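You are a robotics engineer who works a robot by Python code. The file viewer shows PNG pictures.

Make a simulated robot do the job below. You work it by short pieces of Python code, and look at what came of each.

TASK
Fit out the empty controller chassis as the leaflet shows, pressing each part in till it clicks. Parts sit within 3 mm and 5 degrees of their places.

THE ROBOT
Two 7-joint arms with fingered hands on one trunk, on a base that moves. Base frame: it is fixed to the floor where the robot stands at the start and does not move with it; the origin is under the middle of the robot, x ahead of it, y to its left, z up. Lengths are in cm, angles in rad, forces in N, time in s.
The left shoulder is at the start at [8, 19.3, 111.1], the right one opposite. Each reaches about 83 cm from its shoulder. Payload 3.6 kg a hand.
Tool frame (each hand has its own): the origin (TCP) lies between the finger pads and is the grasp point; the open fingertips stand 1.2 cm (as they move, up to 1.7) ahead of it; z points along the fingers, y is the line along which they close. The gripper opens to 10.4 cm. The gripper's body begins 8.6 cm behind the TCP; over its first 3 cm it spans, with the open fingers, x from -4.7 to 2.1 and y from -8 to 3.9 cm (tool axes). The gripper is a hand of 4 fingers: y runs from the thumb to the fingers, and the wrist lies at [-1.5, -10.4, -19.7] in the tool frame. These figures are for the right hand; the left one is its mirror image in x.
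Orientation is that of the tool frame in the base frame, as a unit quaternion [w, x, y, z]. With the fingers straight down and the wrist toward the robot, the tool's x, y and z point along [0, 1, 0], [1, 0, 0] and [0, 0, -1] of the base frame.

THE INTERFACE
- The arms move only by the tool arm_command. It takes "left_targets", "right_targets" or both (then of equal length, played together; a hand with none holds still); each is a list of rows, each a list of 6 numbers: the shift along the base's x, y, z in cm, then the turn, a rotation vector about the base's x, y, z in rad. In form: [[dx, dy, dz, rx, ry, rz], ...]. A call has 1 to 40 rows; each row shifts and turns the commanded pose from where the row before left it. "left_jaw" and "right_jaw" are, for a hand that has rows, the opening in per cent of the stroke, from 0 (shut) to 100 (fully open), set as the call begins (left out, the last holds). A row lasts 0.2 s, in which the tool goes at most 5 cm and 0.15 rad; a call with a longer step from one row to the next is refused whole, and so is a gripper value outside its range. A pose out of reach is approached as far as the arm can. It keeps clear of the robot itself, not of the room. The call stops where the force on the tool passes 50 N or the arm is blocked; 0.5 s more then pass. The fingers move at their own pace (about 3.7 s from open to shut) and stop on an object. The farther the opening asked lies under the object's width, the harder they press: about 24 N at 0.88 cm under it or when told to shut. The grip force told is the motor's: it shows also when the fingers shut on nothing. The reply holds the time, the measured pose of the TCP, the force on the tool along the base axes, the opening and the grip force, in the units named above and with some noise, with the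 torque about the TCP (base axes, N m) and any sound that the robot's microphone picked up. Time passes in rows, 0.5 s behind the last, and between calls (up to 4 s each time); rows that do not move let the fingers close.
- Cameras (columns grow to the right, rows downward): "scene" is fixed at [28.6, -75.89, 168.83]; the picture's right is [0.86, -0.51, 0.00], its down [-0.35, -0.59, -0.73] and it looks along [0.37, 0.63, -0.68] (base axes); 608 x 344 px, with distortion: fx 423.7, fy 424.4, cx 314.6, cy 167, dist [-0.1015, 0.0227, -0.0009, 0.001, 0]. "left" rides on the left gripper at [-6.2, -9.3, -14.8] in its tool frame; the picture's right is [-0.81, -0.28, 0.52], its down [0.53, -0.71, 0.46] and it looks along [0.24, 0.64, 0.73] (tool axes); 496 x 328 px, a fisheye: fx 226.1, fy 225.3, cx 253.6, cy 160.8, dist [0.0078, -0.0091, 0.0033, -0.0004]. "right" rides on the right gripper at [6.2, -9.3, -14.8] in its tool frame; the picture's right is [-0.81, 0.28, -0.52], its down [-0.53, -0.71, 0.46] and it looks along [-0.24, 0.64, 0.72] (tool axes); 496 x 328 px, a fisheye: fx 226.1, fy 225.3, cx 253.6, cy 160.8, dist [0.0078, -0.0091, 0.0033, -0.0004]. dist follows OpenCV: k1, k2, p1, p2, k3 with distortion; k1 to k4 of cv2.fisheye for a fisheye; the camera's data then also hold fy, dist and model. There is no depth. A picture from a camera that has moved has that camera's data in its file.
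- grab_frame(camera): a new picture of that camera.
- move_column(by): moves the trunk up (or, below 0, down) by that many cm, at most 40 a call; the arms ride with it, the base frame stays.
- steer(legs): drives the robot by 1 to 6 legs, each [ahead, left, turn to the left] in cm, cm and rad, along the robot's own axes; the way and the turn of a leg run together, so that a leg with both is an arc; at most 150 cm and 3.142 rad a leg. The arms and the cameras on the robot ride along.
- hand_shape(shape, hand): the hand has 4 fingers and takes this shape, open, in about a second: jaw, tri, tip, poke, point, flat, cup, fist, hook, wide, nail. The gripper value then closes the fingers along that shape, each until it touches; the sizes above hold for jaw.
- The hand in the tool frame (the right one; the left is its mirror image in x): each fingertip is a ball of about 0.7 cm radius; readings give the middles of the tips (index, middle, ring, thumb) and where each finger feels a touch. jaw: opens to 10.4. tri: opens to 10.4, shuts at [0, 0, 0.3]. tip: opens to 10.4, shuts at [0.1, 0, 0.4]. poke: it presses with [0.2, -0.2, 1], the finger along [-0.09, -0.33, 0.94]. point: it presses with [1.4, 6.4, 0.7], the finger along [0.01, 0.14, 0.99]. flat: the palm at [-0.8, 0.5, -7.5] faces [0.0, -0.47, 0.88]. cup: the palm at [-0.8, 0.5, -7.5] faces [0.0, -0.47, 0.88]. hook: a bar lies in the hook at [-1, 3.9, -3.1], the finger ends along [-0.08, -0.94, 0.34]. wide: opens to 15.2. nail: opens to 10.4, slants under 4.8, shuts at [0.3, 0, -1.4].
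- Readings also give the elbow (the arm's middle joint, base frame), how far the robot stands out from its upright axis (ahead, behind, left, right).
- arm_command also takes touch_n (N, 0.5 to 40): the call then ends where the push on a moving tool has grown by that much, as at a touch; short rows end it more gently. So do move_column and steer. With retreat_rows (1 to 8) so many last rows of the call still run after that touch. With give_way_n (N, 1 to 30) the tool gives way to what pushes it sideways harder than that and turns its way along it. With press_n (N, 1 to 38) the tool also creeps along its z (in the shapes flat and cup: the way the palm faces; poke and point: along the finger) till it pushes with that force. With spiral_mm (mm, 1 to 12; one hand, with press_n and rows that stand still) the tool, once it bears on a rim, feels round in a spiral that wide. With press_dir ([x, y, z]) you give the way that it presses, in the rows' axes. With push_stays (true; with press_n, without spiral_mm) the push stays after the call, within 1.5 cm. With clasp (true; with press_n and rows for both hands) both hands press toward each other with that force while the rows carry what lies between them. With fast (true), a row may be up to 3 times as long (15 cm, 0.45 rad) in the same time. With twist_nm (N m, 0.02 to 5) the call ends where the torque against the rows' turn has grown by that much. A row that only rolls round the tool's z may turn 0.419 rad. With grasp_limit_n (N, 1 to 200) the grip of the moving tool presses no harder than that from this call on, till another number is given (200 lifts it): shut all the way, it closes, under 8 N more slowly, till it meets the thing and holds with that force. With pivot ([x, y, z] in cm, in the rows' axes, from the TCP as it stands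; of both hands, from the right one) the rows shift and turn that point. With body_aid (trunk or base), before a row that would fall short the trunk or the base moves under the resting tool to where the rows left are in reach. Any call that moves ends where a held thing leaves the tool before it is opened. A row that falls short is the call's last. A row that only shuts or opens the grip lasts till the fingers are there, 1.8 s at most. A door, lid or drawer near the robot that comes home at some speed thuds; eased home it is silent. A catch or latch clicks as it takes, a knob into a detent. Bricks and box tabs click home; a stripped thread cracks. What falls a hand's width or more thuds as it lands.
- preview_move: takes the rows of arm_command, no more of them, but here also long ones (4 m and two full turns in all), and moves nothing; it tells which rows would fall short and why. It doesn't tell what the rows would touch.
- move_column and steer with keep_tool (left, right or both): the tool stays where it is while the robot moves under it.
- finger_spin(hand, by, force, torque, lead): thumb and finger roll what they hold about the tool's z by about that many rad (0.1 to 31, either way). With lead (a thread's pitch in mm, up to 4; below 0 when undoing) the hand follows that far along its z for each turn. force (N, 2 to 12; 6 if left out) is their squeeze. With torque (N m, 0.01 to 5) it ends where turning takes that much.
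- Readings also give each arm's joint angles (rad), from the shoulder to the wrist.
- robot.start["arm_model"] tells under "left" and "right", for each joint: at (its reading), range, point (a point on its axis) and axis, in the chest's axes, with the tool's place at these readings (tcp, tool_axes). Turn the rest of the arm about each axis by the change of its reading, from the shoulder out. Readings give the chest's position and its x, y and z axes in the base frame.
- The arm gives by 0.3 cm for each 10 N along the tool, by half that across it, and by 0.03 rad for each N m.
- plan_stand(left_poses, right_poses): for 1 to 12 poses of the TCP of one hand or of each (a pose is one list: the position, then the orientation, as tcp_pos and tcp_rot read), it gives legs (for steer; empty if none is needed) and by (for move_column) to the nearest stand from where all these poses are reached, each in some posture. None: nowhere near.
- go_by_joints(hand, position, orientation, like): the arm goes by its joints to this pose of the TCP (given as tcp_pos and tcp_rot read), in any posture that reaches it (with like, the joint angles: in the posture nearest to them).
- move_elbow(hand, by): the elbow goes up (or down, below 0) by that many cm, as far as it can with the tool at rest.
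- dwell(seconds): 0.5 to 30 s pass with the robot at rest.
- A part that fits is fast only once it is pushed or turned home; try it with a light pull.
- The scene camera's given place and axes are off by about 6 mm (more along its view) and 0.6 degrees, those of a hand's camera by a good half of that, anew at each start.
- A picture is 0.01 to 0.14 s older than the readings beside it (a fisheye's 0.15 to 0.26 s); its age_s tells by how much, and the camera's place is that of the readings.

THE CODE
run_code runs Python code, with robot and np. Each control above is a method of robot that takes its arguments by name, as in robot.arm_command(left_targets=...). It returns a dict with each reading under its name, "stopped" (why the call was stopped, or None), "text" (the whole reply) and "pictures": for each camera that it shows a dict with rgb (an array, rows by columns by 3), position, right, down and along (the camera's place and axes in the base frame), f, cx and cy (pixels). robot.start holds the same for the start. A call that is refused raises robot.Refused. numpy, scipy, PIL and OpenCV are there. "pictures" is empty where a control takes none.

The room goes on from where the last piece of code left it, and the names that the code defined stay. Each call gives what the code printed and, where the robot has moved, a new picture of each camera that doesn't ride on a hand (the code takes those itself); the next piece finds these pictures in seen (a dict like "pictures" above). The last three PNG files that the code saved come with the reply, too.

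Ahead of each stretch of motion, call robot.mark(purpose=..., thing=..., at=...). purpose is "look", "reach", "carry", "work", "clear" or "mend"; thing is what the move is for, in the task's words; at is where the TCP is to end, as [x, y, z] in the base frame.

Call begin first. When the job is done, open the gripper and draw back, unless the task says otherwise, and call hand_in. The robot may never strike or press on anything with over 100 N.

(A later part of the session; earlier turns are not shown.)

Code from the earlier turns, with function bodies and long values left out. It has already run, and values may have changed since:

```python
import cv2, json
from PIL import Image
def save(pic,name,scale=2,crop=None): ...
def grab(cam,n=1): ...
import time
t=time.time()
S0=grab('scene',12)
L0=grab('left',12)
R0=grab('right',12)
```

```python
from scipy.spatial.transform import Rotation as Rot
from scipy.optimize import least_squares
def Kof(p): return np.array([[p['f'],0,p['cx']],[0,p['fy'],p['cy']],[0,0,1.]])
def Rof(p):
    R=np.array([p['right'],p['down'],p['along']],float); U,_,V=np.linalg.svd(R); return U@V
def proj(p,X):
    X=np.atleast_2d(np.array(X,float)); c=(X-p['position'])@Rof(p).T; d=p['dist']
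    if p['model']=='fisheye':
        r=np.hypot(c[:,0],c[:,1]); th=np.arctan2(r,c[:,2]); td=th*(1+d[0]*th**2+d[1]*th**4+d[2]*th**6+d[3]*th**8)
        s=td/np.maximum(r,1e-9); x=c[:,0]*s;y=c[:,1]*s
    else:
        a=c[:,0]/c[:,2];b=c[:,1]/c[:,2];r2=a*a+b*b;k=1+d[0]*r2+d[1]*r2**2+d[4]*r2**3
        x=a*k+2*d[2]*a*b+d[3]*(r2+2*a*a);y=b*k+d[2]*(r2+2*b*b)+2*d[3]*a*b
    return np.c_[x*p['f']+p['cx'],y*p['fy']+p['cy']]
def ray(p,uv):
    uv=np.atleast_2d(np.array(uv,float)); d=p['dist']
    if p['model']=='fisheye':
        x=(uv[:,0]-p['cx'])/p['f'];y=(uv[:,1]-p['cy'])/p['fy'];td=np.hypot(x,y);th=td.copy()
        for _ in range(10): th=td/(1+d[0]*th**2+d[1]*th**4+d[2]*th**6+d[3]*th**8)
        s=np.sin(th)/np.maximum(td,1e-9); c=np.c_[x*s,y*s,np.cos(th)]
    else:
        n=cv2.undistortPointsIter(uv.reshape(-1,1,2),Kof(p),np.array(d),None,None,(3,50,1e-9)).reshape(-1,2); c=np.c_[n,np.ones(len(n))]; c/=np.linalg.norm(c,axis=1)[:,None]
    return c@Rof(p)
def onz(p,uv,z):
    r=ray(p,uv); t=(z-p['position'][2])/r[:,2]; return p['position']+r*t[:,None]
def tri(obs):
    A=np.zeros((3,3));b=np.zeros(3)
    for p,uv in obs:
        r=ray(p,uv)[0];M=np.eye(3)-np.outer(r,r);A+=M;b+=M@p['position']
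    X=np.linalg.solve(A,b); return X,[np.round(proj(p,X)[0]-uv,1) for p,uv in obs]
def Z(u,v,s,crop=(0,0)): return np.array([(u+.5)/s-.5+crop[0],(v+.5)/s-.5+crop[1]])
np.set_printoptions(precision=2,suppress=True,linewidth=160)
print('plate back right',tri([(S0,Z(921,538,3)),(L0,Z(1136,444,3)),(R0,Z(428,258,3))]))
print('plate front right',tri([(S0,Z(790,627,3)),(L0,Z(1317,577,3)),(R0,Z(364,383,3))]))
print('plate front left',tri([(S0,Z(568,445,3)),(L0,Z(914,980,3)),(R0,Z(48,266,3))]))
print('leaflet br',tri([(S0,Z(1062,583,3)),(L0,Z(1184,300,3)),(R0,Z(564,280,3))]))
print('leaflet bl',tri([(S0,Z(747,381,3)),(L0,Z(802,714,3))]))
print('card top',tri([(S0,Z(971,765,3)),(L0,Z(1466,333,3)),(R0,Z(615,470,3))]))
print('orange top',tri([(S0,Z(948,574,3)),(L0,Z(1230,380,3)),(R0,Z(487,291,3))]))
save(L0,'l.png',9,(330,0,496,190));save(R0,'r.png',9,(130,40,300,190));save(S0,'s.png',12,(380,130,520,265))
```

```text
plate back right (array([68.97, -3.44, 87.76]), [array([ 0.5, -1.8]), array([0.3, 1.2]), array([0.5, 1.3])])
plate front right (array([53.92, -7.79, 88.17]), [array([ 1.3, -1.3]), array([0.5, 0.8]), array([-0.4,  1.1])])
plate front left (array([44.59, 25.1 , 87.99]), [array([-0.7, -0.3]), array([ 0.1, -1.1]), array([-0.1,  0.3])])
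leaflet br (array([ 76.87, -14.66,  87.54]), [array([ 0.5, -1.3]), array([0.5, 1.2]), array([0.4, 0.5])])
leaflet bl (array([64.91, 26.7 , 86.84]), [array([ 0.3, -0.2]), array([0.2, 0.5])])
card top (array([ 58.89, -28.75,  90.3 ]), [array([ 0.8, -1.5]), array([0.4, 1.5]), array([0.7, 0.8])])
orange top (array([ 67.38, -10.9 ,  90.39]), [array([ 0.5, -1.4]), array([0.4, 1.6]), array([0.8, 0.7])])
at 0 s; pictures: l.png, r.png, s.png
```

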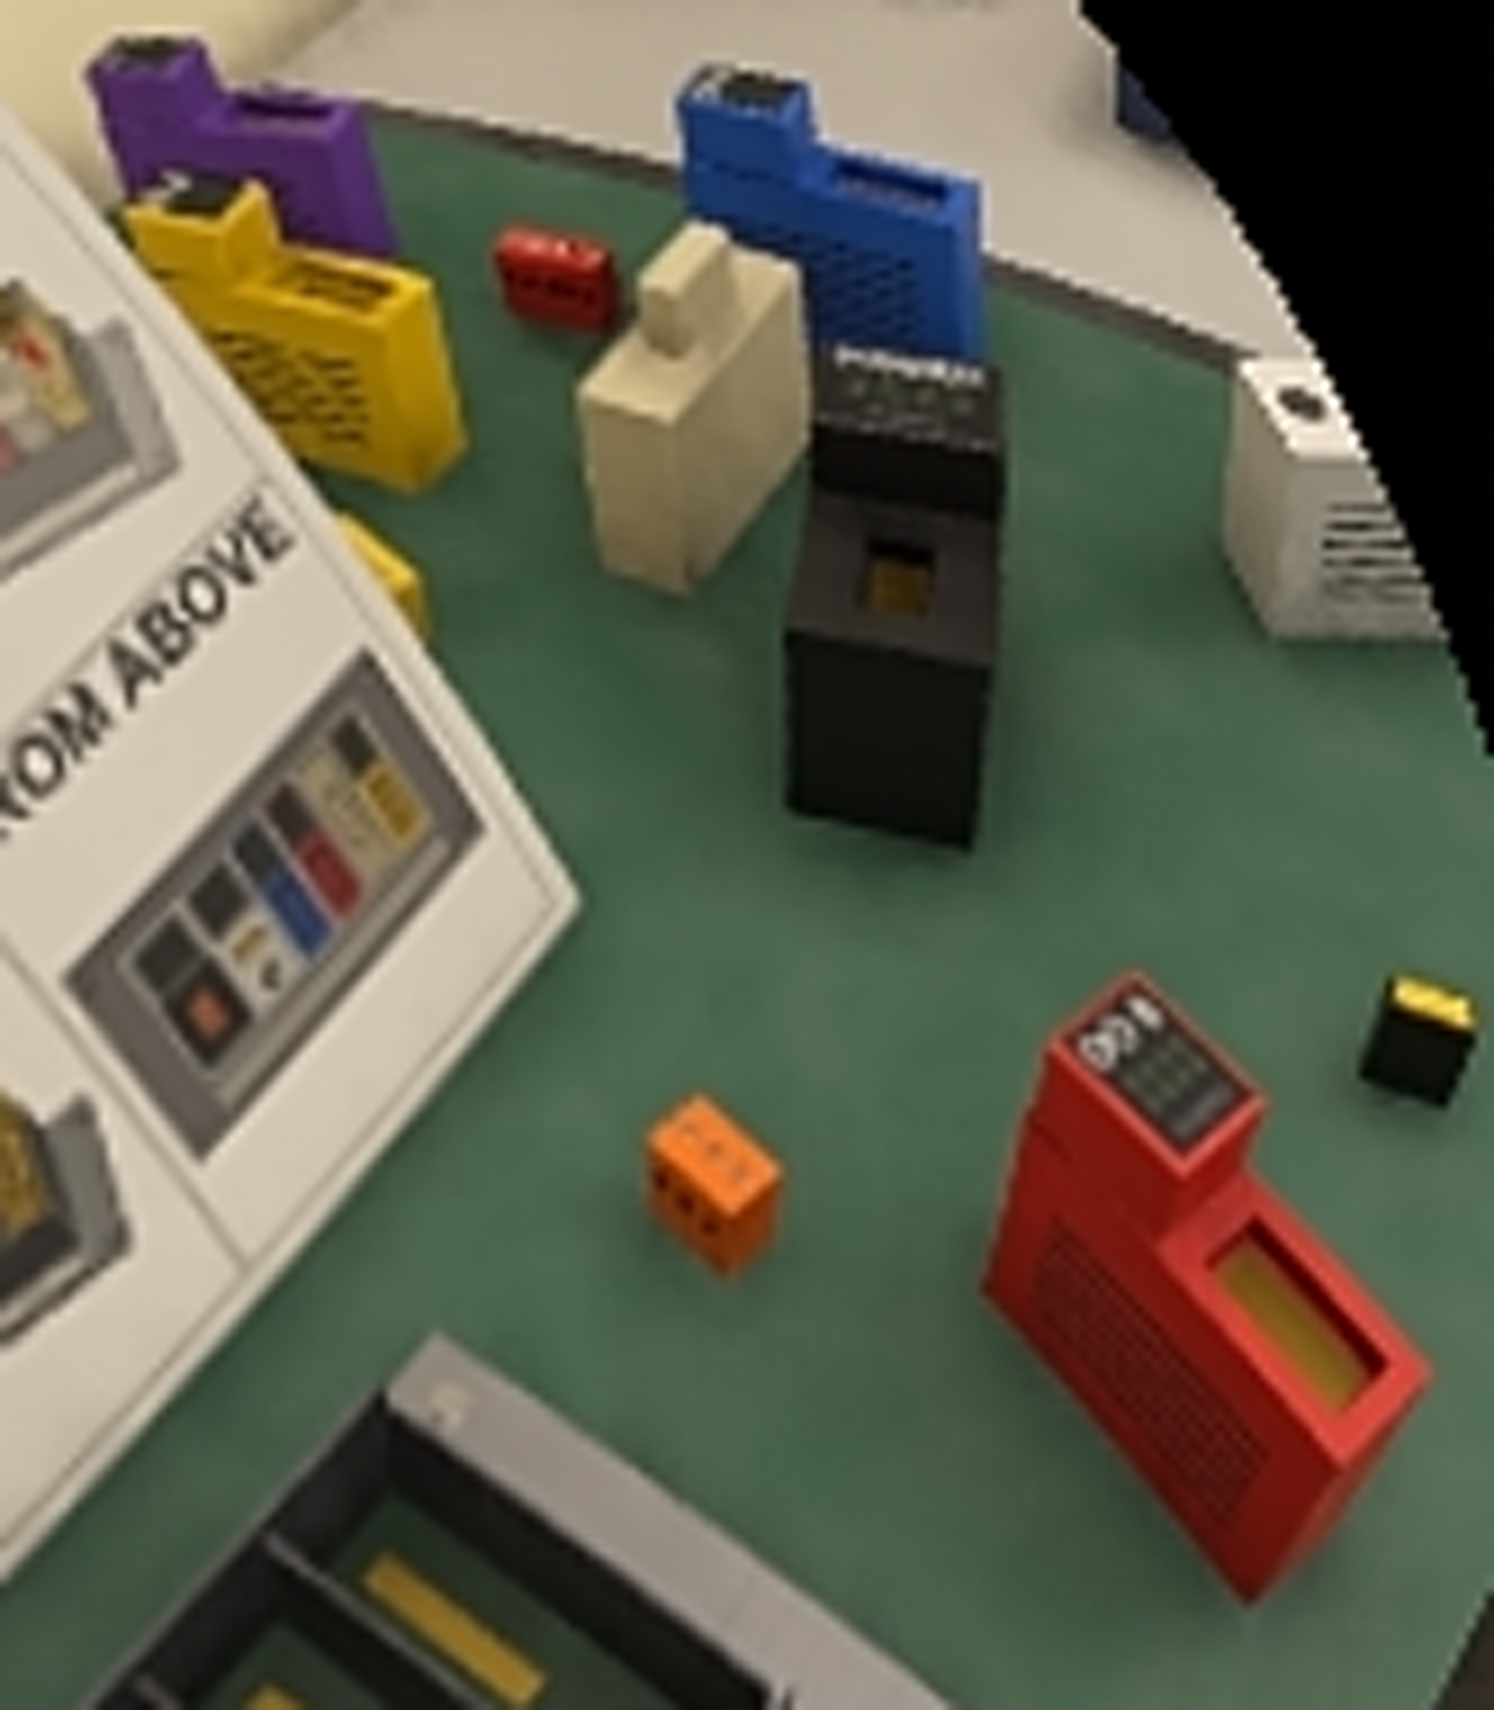

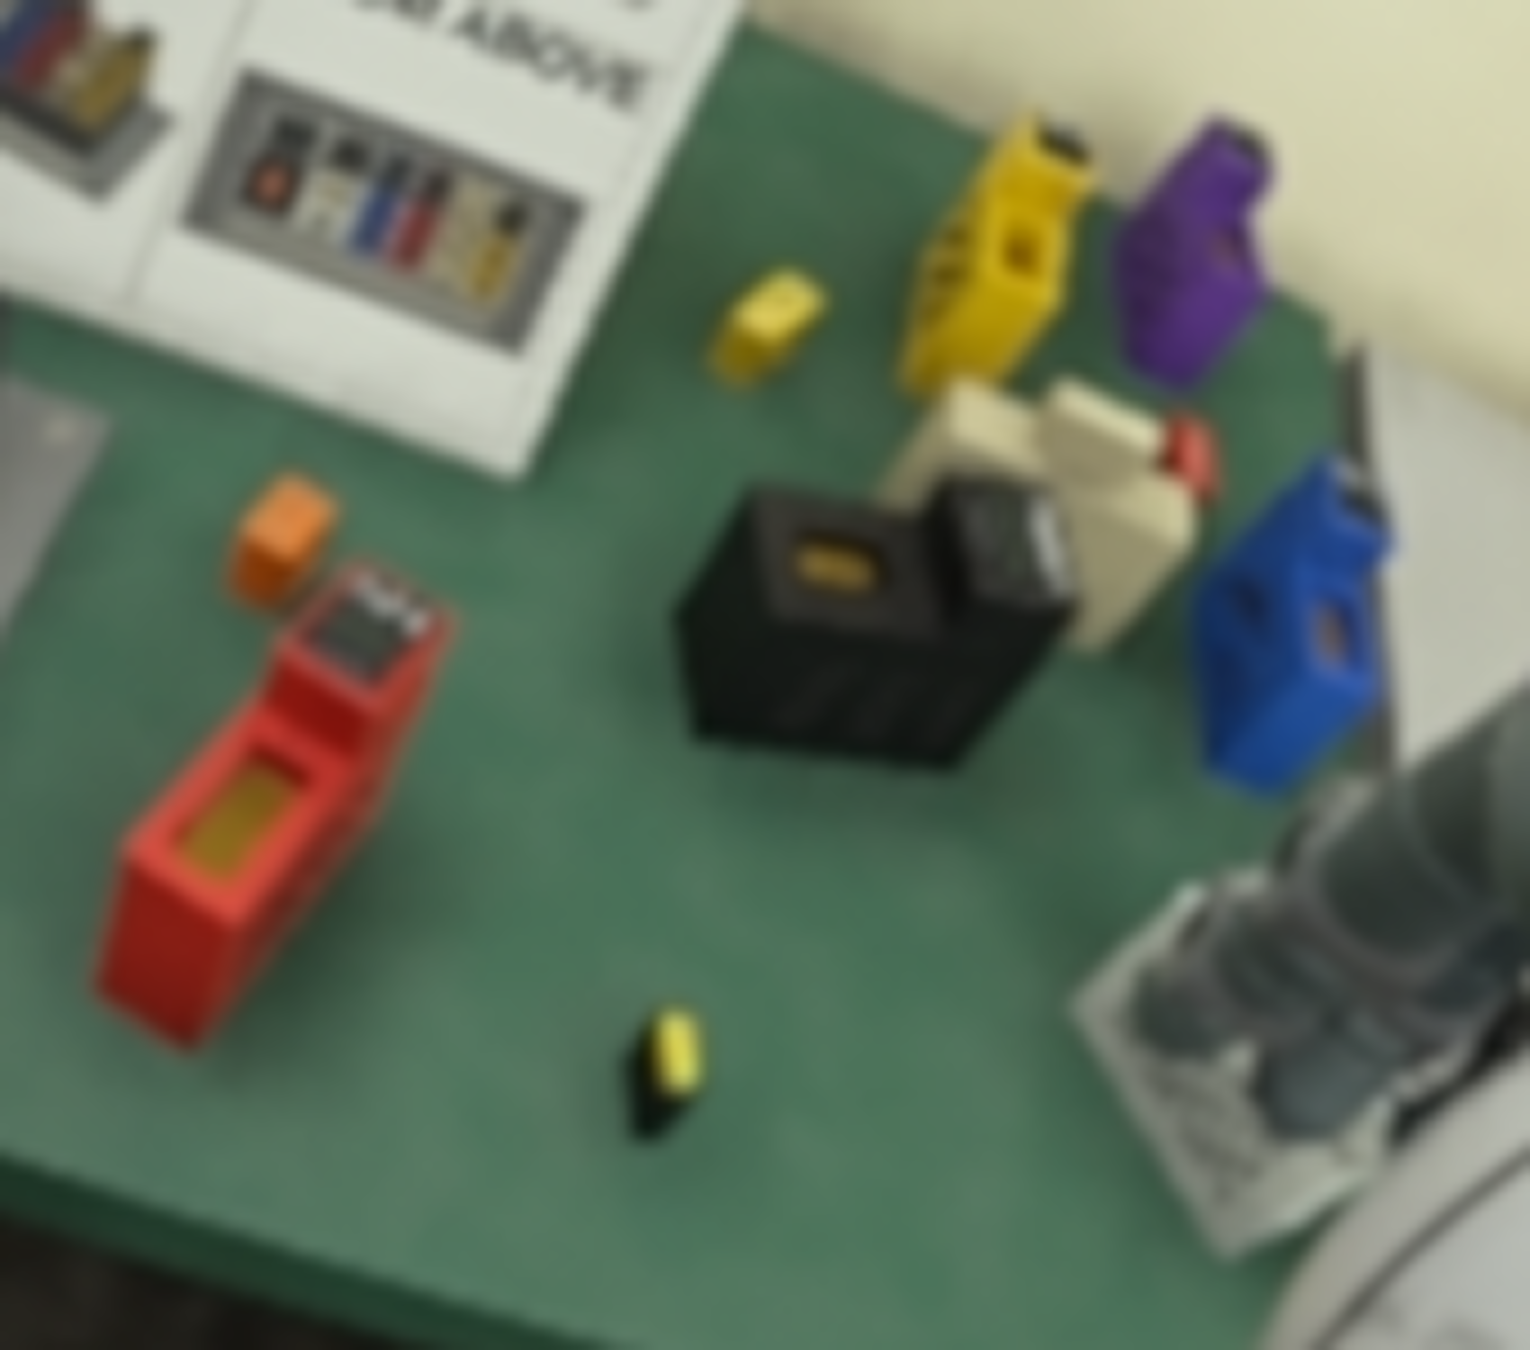

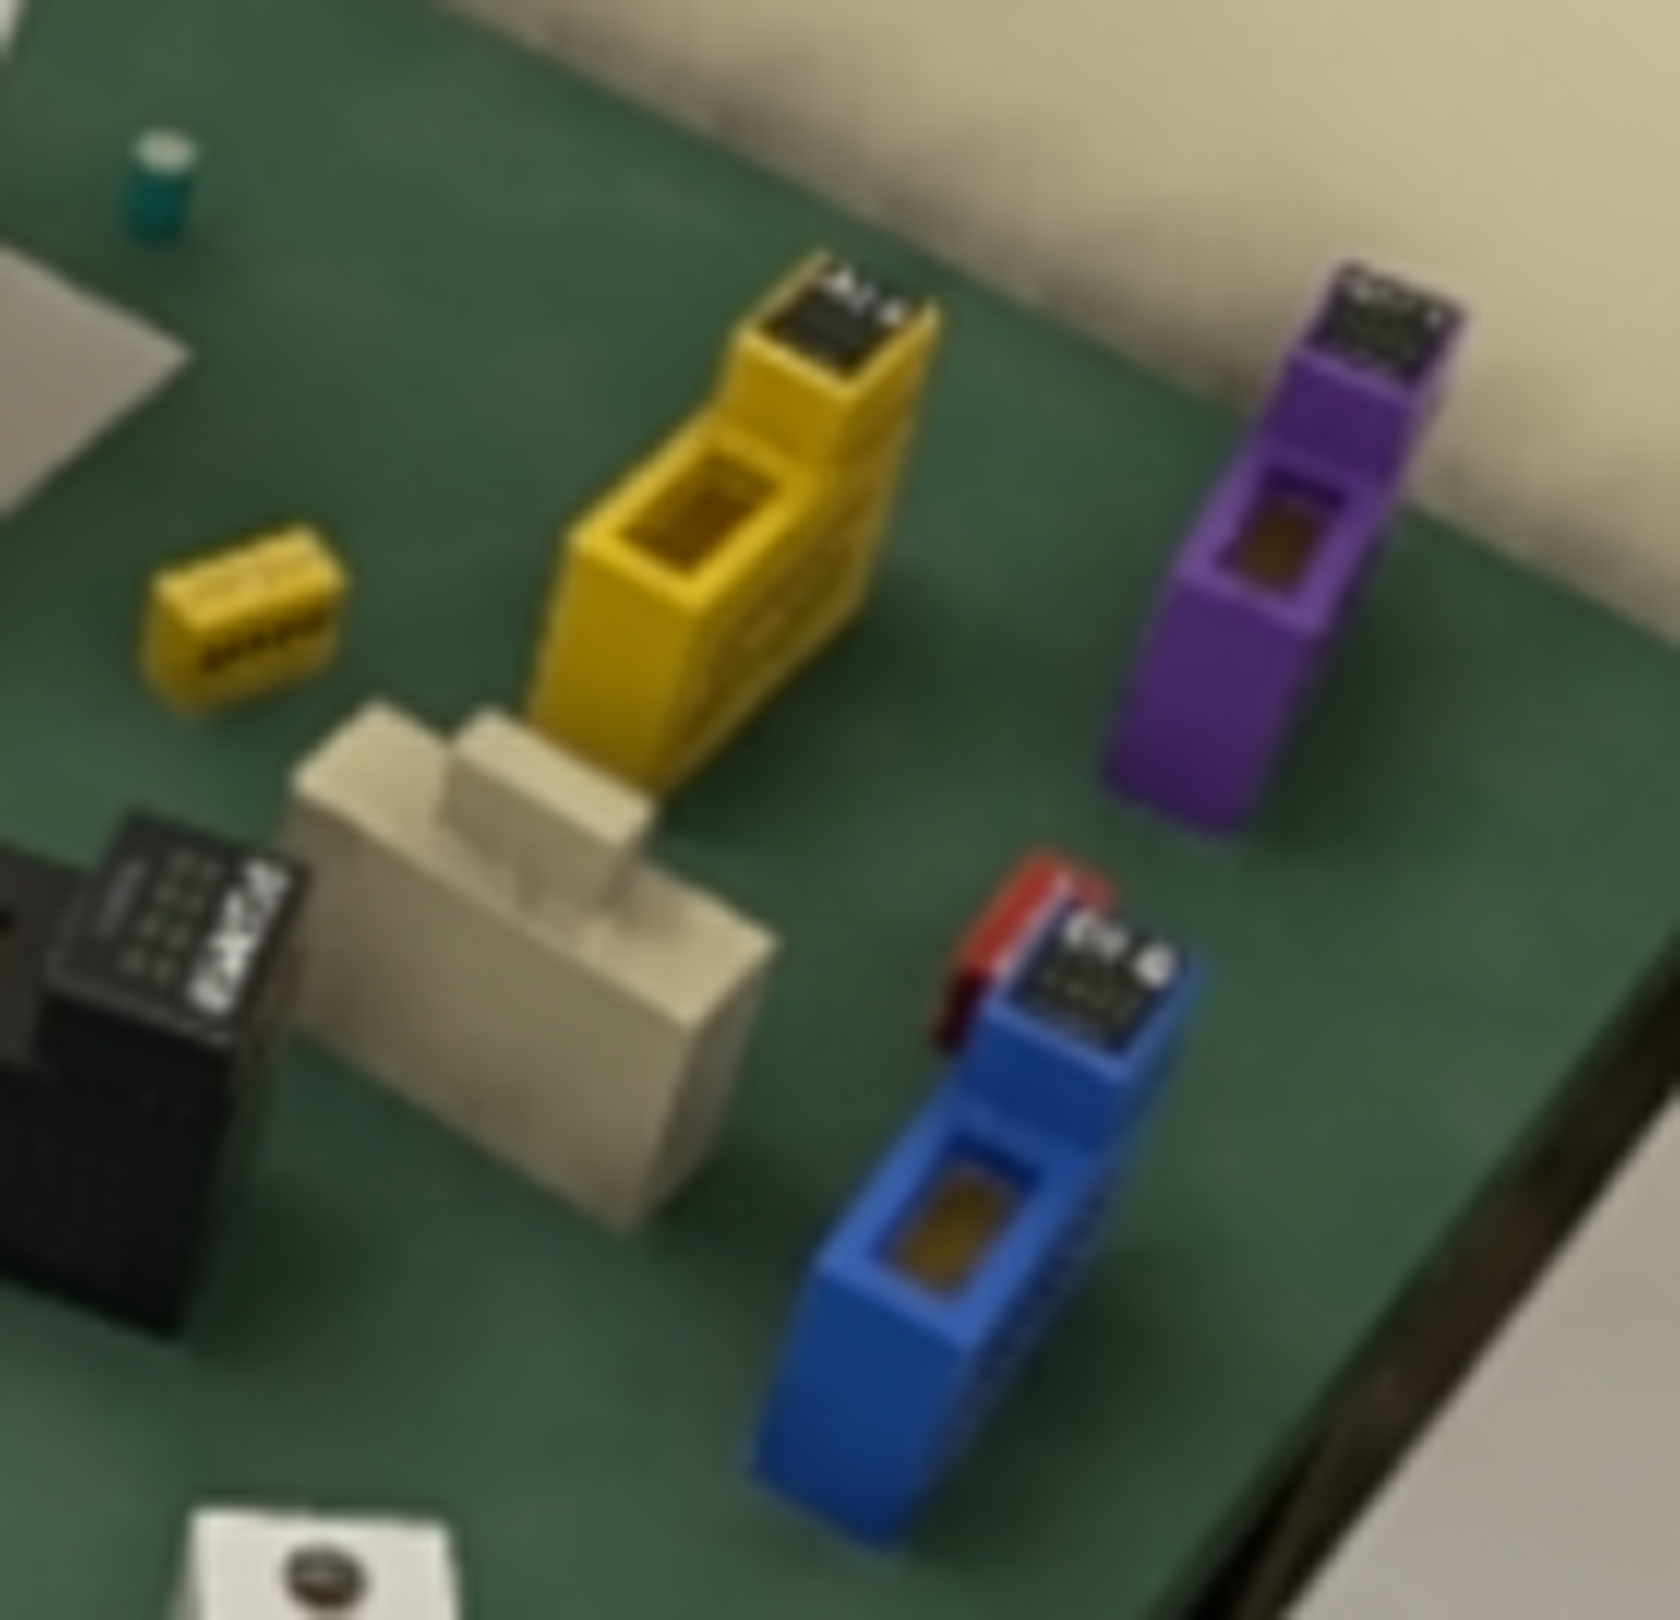

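```python
sc=lambda u,v:Z(u,v,6,(260,130)); lc=lambda u,v:Z(u,v,9,(330,0)); rc=lambda u,v:Z(u,v,9,(130,40)); s12=lambda u,v:Z(u,v,12,(380,130))
T={
'red tfr':[(S0,sc(92,551)),(L0,lc(1433,1373)),(R0,rc(226,920))],
'red tfl':[(S0,sc(56,501)),(L0,lc(1345,1468)),(R0,rc(125,853))],
'red hfr':[(S0,sc(222,459)),(L0,lc(1268,1101)),(R0,rc(378,705))],
'red hfl':[(S0,sc(185,410)),(L0,lc(1185,1168)),(R0,rc(281,650))],
'red hbr':[(S0,sc(306,425)),(L0,lc(1135,970)),(R0,rc(461,611))],
'red hbl':[(S0,sc(270,378)),(L0,lc(1048,1036)),(R0,rc(366,560))],
'red bfl':[(S0,sc(66,610)),(L0,lc(1248,1607)),(R0,rc(92,997))],
'red bfr':[(S0,sc(103,660)),(R0,rc(190,1055))],
'ps tfr':[(S0,sc(597,485)),(L0,lc(996,668))],
'ps tfl':[(S0,sc(647,397)),(L0,lc(785,630))],
'ps bfr':[(S0,sc(584,591)),(L0,lc(974,852)),(R0,rc(692,742))],
'ps bbr':[(S0,sc(809,668)),(R0,rc(958,773))],
'ps hbr':[(S0,sc(833,522)),(L0,lc(1004,362))],
'ps hbl':[(S0,sc(876,431)),(L0,lc(819,342))],
'yel tfl':[(S0,s12(572,537)),(L0,lc(381,317))],
'yel tfr':[(S0,s12(690,600)),(L0,lc(430,272))],
'blu tfl':[(S0,s12(822,1266)),(L0,lc(971,221))],
'blu hbl':[(S0,s12(1068,888)),(L0,lc(677,100))],
'bei':[(S0,s12(293,780)),(L0,lc(673,420))],
'bei2':[(S0,s12(378,700)),(L0,lc(578,394))],
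}
for k,v in T.items(): print(k,*tri(v))
zt=87.3
print('table',onz(S0,[Z(1597,572,3),Z(1240,1030,3),Z(1115,1030,3),Z(600,582,3),Z(745,140,3),Z(330,325,3)],zt))
print('leaf foot',onz(S0,[Z(1189,479,3)],zt))
print('leaf top',tri([(S0,Z(1200,257,3)),(R0,Z(725,-50,3))]))
print('batt',onz(S0,[s12(153,228)],zt),'yplug',onz(S0,[s12(195,722),s12(335,670),s12(140,665)],zt),'rplug',onz(L0,[lc(503,312),lc(606,334)],zt))
print('cpu',onz(S0,[sc(805,1096),sc(935,1103)],zt),onz(S0,[sc(818,757),sc(943,762)],zt+6.4))
print('yel',onz(S0,[s12(822,250),s12(942,308),s12(850,392),s12(733,332)],zt+8.8))
print('pur',onz(S0,[s12(1345,258),s12(1470,305)],zt+8.8),onz(S0,[s12(1100,785),s12(1235,840)],zt))
print('blu',onz(S0,[s12(750,1478),s12(885,1557)],zt))
print('bei',onz(S0,[s12(293,780),s12(378,700),s12(778,938),s12(690,1024)],zt+6.4))
def ortho(p,z,x0,x1,y0,y1,s=12):
    xs=np.arange(x1,x0,-1/s);ys=np.arange(y1,y0,-1/s);X,Y=np.meshgrid(xs,ys,indexing='ij')
    uv=proj(p,np.c_[X.ravel(),Y.ravel(),np.full(X.size,z)]).astype(np.float32)
    im=cv2.remap(p['rgb'],uv[:,0].reshape(X.shape),uv[:,1].reshape(X.shape),cv2.INTER_CUBIC)
    for x in range(int(np.ceil(x0/10))*10,int(x1),10):
        r=int((x1-x)*s);cv2.line(im,(0,r),(im.shape[1],r),(255,255,255),1);cv2.putText(im,str(x),(2,r-2),0,.5,(255,255,0))
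    for y in range(int(np.ceil(y0/10))*10,int(y1),10):
        c=int((y1-y)*s);cv2.line(im,(c,0),(c,im.shape[0]),(255,255,255),1);cv2.putText(im,str(y),(c+2,12),0,.5,(255,255,0))
    return im
save(ortho(S0,zt,25,115,-70,80,10),'s.png',1)
save(L0,'l.png',8,(255,135,450,328));save(R0,'r.png',10,(5,35,155,140))
```

```text
red tfr [ 52.3  -17.9   94.34] [array([-0. , -0.6]), array([-0.1,  0.9]), array([0.9, 0.4])]
red tfl [ 52.28 -14.91  94.23] [array([ 0.1, -0.5]), array([-0. ,  0.4]), array([0.3, 0.5])]
red hfr [ 58.06 -17.91  96.49] [array([ 0.2, -1.1]), array([-0. ,  0.6]), array([0.4, 1. ])]
red hfl [ 58.01 -15.13  96.55] [array([ 0.4, -0.8]), array([0.4, 1.4]), array([0.7, 0.2])]
red hbr [ 61.86 -17.97  96.54] [array([ 0.7, -1.7]), array([0.3, 0.8]), array([0.1, 1.3])]
red hbl [ 61.87 -15.14  96.46] [array([ 0.7, -1.2]), array([0.6, 1.5]), array([0.4, 0.6])]
red bfl [ 52.3  -14.91  87.56] [array([ 0.6, -0.7]), array([0.2, 1. ]), array([0.3, 0.4])]
red bfr [ 52.41 -17.85  87.45] [array([ 0.3, -0.6]), array([-0.1,  0.7])]
ps tfr [ 71.1  -24.67  93.92] [array([ 0.7, -0.7]), array([0.7, 0.9])]
ps tfl [ 75.74 -21.63  93.68] [array([ 0.7, -0.8]), array([0.8, 1. ])]
ps bfr [ 71.19 -24.43  87.42] [array([ 0.6, -1.6]), array([0.3, 1.1]), array([0.5, 0.9])]
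ps bbr [ 76.71 -32.22  87.21] [array([ 0.4, -1.3]), array([-0.1,  1.1])]
ps hbr [ 76.47 -32.29  96.4 ] [array([ 1.2, -1.4]), array([1.2, 1.4])]
ps hbl [ 80.91 -29.37  96.13] [array([ 0.9, -1.2]), array([1. , 1.1])]
yel tfl [ 93.52 -23.35  93.97] [array([ 1.1, -1.8]), array([1.4, 1.4])]
yel tfr [ 94.3  -26.17  94.  ] [array([ 0.9, -1.6]), array([1.2, 1.2])]
blu tfl [ 84.05 -40.95  94.05] [array([ 0.8, -1. ]), array([0.7, 0.8])]
blu hbl [ 93.35 -37.45  96.03] [array([ 0.8, -1.3]), array([0.9, 0.9])]
bei [ 83.72 -25.87  93.75] [array([ 0.8, -1.1]), array([0.9, 1.1])]
bei2 [ 86.74 -24.93  93.64] [array([ 0.7, -1. ]), array([0.8, 0.9])]
table [[119.39 -38.75  87.3 ]
 [ 63.85 -54.53  87.3 ]
 [ 56.77 -50.21  87.3 ]
 [ 41.35   6.05  87.3 ]
 [ 86.36  76.15  87.3 ]
 [ 27.59  60.52  87.3 ]]
leaf foot [[94.93 -9.69 87.3 ]]
leaf top (array([ 88.45, -11.53, 118.21]), [array([ -3.6, -11.4]), array([1.4, 9.5])])
batt [[96.99 -5.35 87.3 ]] yplug [[ 87.24 -19.26  87.3 ]
 [ 91.   -19.6   87.3 ]
 [ 87.29 -17.21  87.3 ]] rplug [[ 99.75 -32.74  87.3 ]
 [ 95.94 -34.28  87.3 ]]
cpu [[ 64.69 -47.19  87.3 ]
 [ 68.41 -49.77  87.3 ]] [[ 70.4  -39.23  93.7 ]
 [ 74.1  -41.71  93.7 ]]
yel [[102.01 -21.1   96.1 ]
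 [102.95 -23.9   96.1 ]
 [ 99.24 -24.87  96.1 ]
 [ 98.39 -22.13  96.1 ]]
pur [[112.09 -27.32  96.1 ]
 [113.33 -29.87  96.1 ]] [[103.47 -31.2   87.3 ]
 [104.86 -33.97  87.3 ]]
blu [[ 83.81 -41.07  87.3 ]
 [ 84.79 -43.84  87.3 ]]
bei [[ 83.34 -26.02  93.7 ]
 [ 86.31 -25.15  93.7 ]
 [ 88.93 -34.36  93.7 ]
 [ 85.88 -35.13  93.7 ]]
at 0 s; pictures: s.png, l.png, r.png
```

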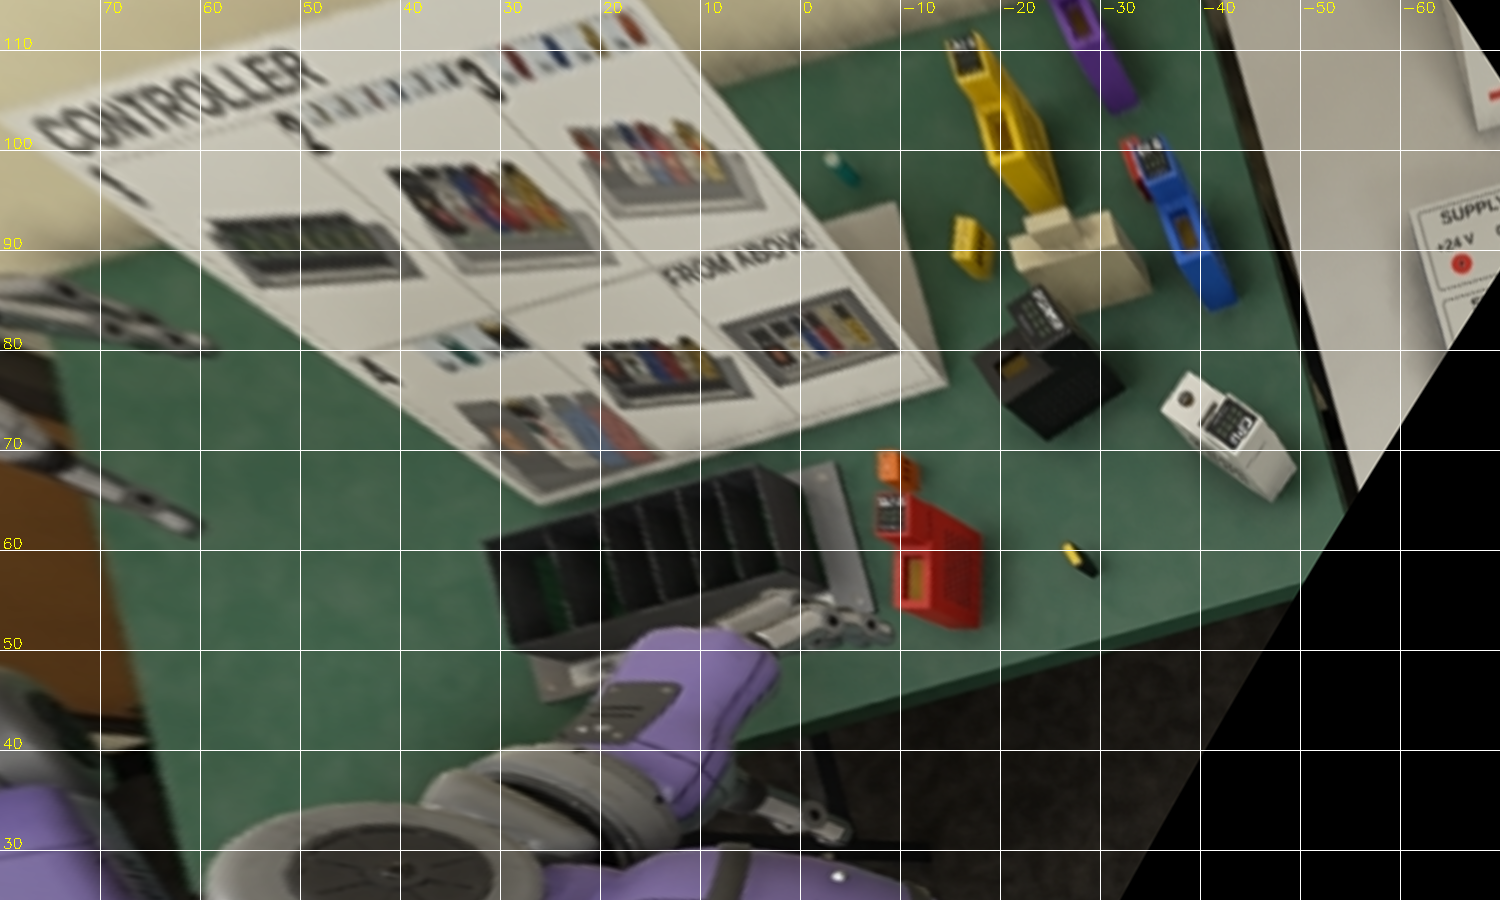

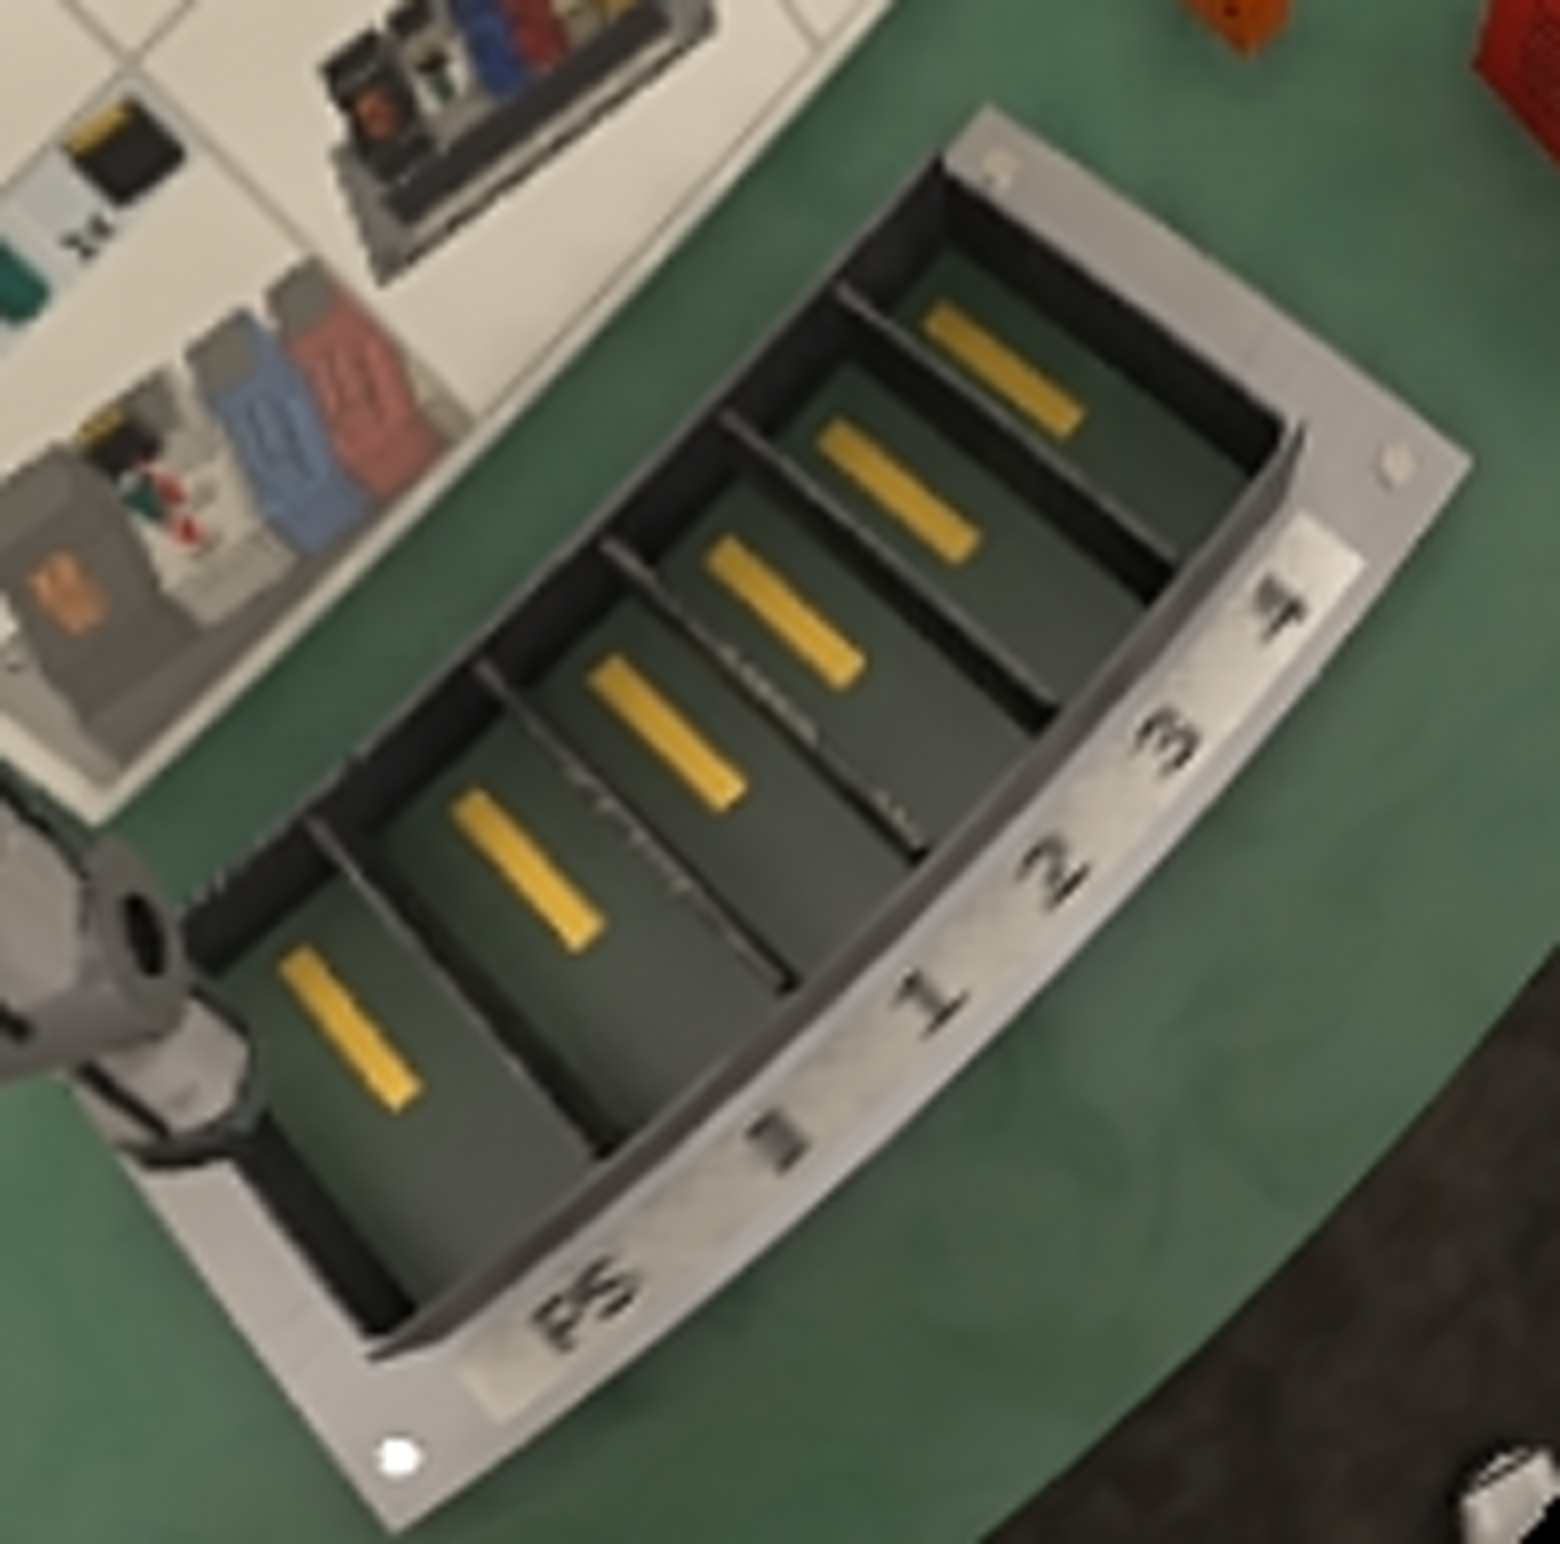

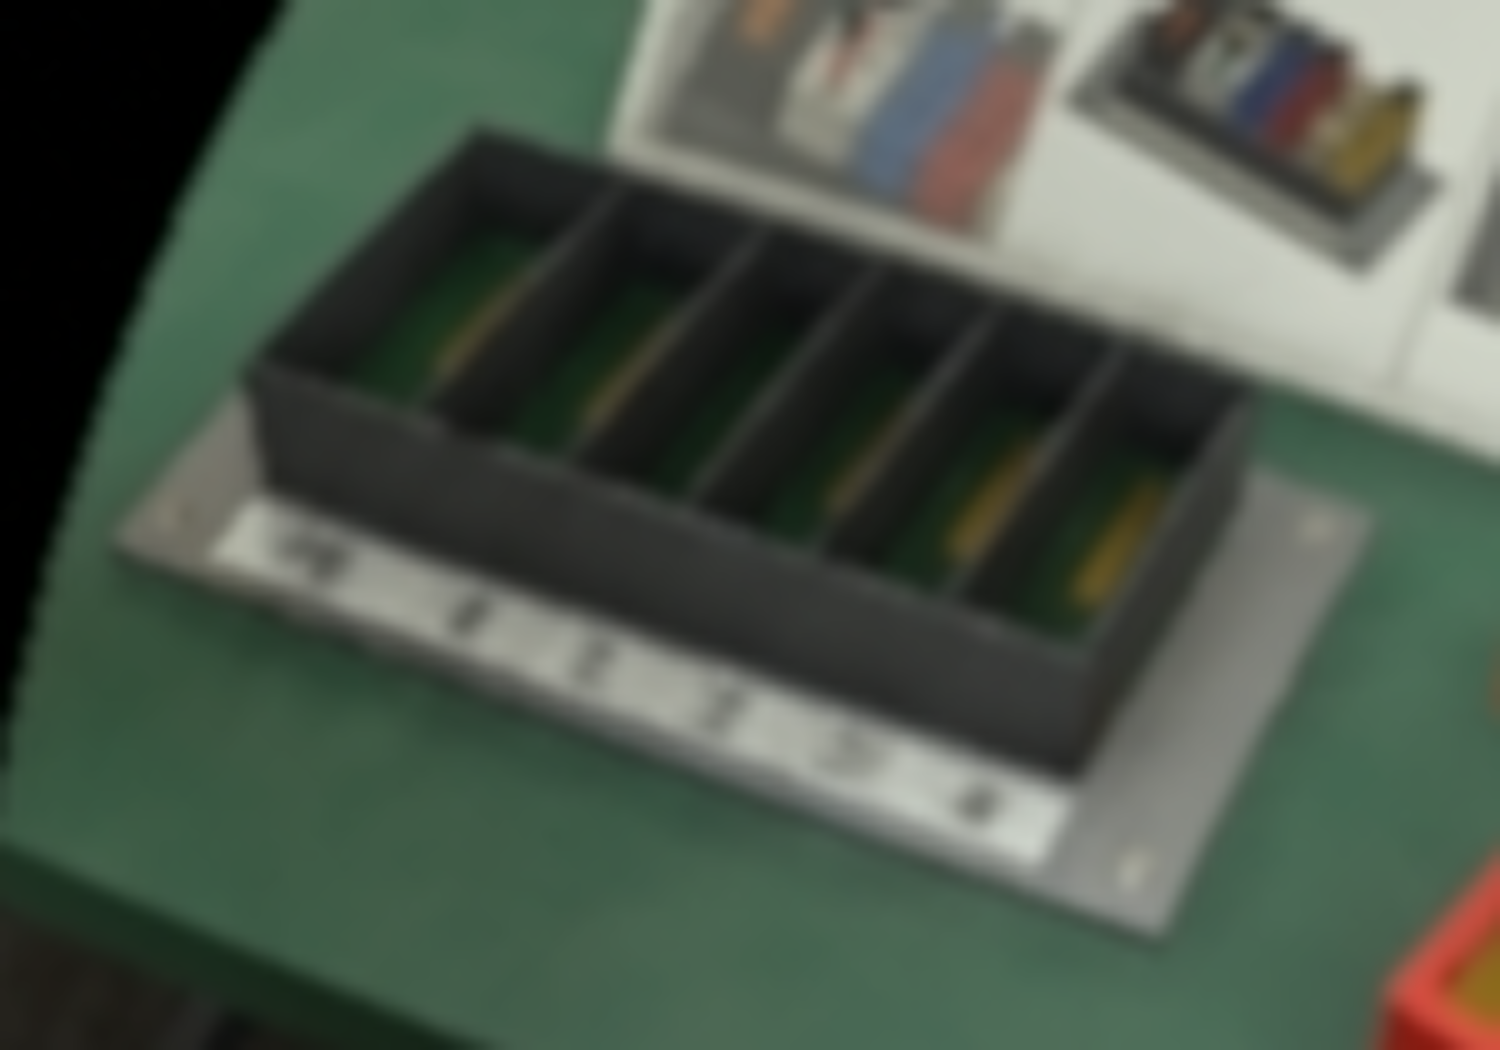

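```python
lib=r'''
from scipy.ndimage import map_coordinates, gaussian_filter
def Tm(R=np.eye(3),t=(0,0,0)):
    M=np.eye(4);M[:3,:3]=R;M[:3,3]=t;return M
def Rz(a): c,s=np.cos(a),np.sin(a); return np.array([[c,-s,0],[s,c,0],[0,0,1.]])
def rv(v): return cv2.Rodrigues(np.array(v,float))[0]
def ap(M,X): return np.asarray(X,float)@M[:3,:3].T+M[:3,3]
RD=np.array([[0,1,0],[1,0,0],[0,0,-1.]])
def Rtool(yaw,pitch=0,roll=0): # deg; pitch>0: fingers point forward
    return Rz(np.radians(yaw))@rv([0,-np.radians(pitch),0])@rv([np.radians(roll),0,0])@RD
def quat(R): q=Rot.from_matrix(R).as_quat(); return [float(q[3]),*map(float,q[:3])]
def qR(q): return Rot.from_quat([*q[1:],q[0]]).as_matrix()
def pose7(p,R): return [*map(float,p),*quat(R)]
'''
exec(lib)
TA=np.radians(15.8)
def uv2xy(u,v): return (Rz(TA)@[u,v,0])[:2]
def xy2uv(x,y): return (Rz(-TA)@[x,y,0])[:2]
l8=lambda u,v:Z(u,v,8,(255,135)); r10=lambda u,v:Z(u,v,10,(5,35)); s8=lambda u,v:Z(u,v,8,(240,25))
for k,v in {'fl':[(L0,l8(366,1360)),(R0,r10(245,367)),(S0,Z(608,411,3))],'fr':[(L0,l8(1304,426)),(R0,r10(1095,662)),(S0,s8(190,1250))],'br':[(L0,l8(945,156)),(R0,r10(1260,385)),(S0,s8(428,1106))],'bl':[(R0,r10(478,122)),(S0,Z(694,365,3))],
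 'd1':[(L0,l8(310,820)),(R0,r10(620,185))],'d2':[(L0,l8(478,662)),(R0,r10(765,230))],'d3':[(L0,l8(606,541)),(R0,r10(880,268))],'d4':[(L0,l8(725,413)),(R0,r10(1000,308))],'d5':[(L0,l8(840,287)),(R0,r10(1122,350))],'strip':[(L0,l8(1004,372)),(R0,r10(1125,545))]}.items():
    X,e=tri(v); print(k,X,xy2uv(*X[:2]),e)
# leaflet top
for uvp,v0 in((Z(1200,257,3),xy2uv(76.87,-14.66)[1]),(Z(840,97,3),xy2uv(64.9,26.7)[1])):
    r=Rz(-TA)@ray(S0,uvp)[0];o=Rz(-TA)@S0['position'];print('leaf top uvz',o+r*(v0-o[1])/r[1])
for uvp in [(240,20),(265,120),(130,465),(20,425),(175,560),(0,60)]:
    r=ray(S0,Z(*uvp,3))[0];o=S0['position'];print('head',uvp,o+r*(-7-o[1])/r[1],o+r*(0-o[1])/r[1])
print('feet',onz(R0,[Z(70,720,3),Z(200,820,3),Z(265,880,3),Z(160,800,3)],3))
print('table legs',onz(R0,[Z(60,560,3),Z(560,720,3),Z(600,740,3),Z(980,775,3)],0),onz(S0,[Z(535,795,3)],0))
G={'red':([57.1,-16.4,93],0),'ps':([76.1,-27,93],-56),'cpu':([69.4,-44.5,93],-125),'blue':([89,-40.8,93],20),'beige':([86.1,-30.2,93],-74),'yel':([98.3,-23.5,93],16),'rplug':([98,-34.3,89.5],20),'batt':([97,-5.3,89.5],100),'sPS':([*uv2xy(57.6,5.5),95],16),'s4':([*uv2xy(57.6,-17),95],16)}
for k,(p,y) in G.items():
    print(k,xy2uv(*p[:2]),robot.plan_stand(right_poses=[pose7(p,Rtool(y))])['text'])
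print(robot.plan_stand(right_poses=[pose7(p,Rtool(y)) for p,y in G.values()]))
print(robot.plan_stand(right_poses=[pose7(p,Rtool(y)) for k,(p,y) in G.items() if k!='batt']))
```

```text
fl [48.83 22.81 92.04] [53.19  8.66] [array([ 0.1, -1.3]), array([-0.4,  0.2]), array([-0.3, -0. ])]
fr [56.2  -3.38 92.74] [ 53.15 -18.56] [array([ 0. , -0.1]), array([-0.1, -0. ]), array([0.1, 0. ])]
br [66.31 -0.46 92.42] [ 63.68 -18.49] [array([-0.2,  0.7]), array([0.8, 1.1]), array([-0.2, -1.3])]
bl [58.89 25.17 92.42] [63.52  8.19] [array([0.2, 0.7]), array([-0.1, -0.7])]
d1 [60.35 19.64 92.26] [63.42  2.47] [array([-0. ,  0.9]), array([ 0.5, -0.2])]
d2 [61.74 14.62 92.4 ] [63.39 -2.75] [array([0. , 0.8]), array([ 0.5, -0.2])]
d3 [62.71 10.81 92.52] [63.28 -6.67] [array([0. , 0.6]), array([ 0.3, -0.2])]
d4 [63.81  7.1  92.57] [ 63.33 -10.54] [array([0.1, 0.7]), array([ 0.4, -0.2])]
d5 [64.8   3.39 92.71] [ 63.28 -14.39] [array([0.1, 0.8]), array([ 0.5, -0.3])]
strip [62.39  0.68 89.03] [ 60.22 -16.34] [array([0. , 0.2]), array([ 0.1, -0.1])]
leaf top uvz [ 84.57 -35.04 113.91]
leaf top uvz [ 84.93   8.02 113.47]
head (240, 20) [ 29.08  -7.   145.5 ] [ 29.13   0.   143.13]
head (265, 120) [ 28.61  -7.   140.29] [ 28.62   0.   137.39]
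head (130, 465) [ 15.    -7.   122.81] [ 13.62   0.   118.14]
head (20, 425) [ 11.06  -7.   127.46] [  9.28   0.   123.26]
head (175, 560) [ 14.58  -7.   115.29] [ 13.15   0.   109.85]
head (0, 60) [ 18.37  -7.   146.25] [ 17.33   0.   143.96]
feet [[  8.96  33.35   3.  ]
 [ 10.01   2.25   3.  ]
 [  7.35 -12.74   3.  ]
 [  8.46  10.44   3.  ]]
table legs [[  31.21   56.18    0.  ]
 [  63.76  -49.05    0.  ]
 [  63.93  -58.28    0.  ]
 [  98.43 -165.01    0.  ]] [[30.15 54.57  0.  ]]
red [ 50.48 -31.33] legs: []
by: 0.0
ps [ 65.87 -46.7 ] legs: [[15.0, 0.0, 0.0]]
by: 0.0
cpu [ 54.66 -61.71] legs: [[22.5, 0.0, 0.0]]
by: 0.0
blue [ 74.53 -63.49] legs: [[30.0, -7.5, 0.0]]
by: 0.0
beige [ 74.62 -52.5 ] legs: [[30.0, 0.0, 0.0]]
by: 0.0
yel [ 88.19 -49.38] legs: [[37.5, -7.5, 0.0]]
by: 0.0
rplug [ 84.96 -59.69] legs: [[37.5, -7.5, 0.0]]
by: 0.0
batt [ 91.89 -31.51] legs: [[37.5, -7.5, 0.0], [0.0, 0.0, 0.524]]
by: 0.0
sPS [57.6  5.5] legs: [[0.0, 7.5, 0.0]]
by: 0.0
s4 [ 57.6 -17. ] legs: []
by: 0.0
{'stopped': None, 'text': 'legs: [[30.0, -45.0, 0.0], [0.0, 0.0, 1.571]]\nby: -20.0', 'legs': [[30.0, -45.0, 0.0], [0.0, 0.0, 1.571]], 'by': -20.0, 'pictures': {}}
{'stopped': None, 'text': 'legs: [[22.5, -30.0, 0.0], [0.0, 0.0, 1.047]]\nby: -20.0', 'legs': [[22.5, -30.0, 0.0], [0.0, 0.0, 1.047]], 'by': -20.0, 'pictures': {}}
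at 0 s; pictures: scene
```

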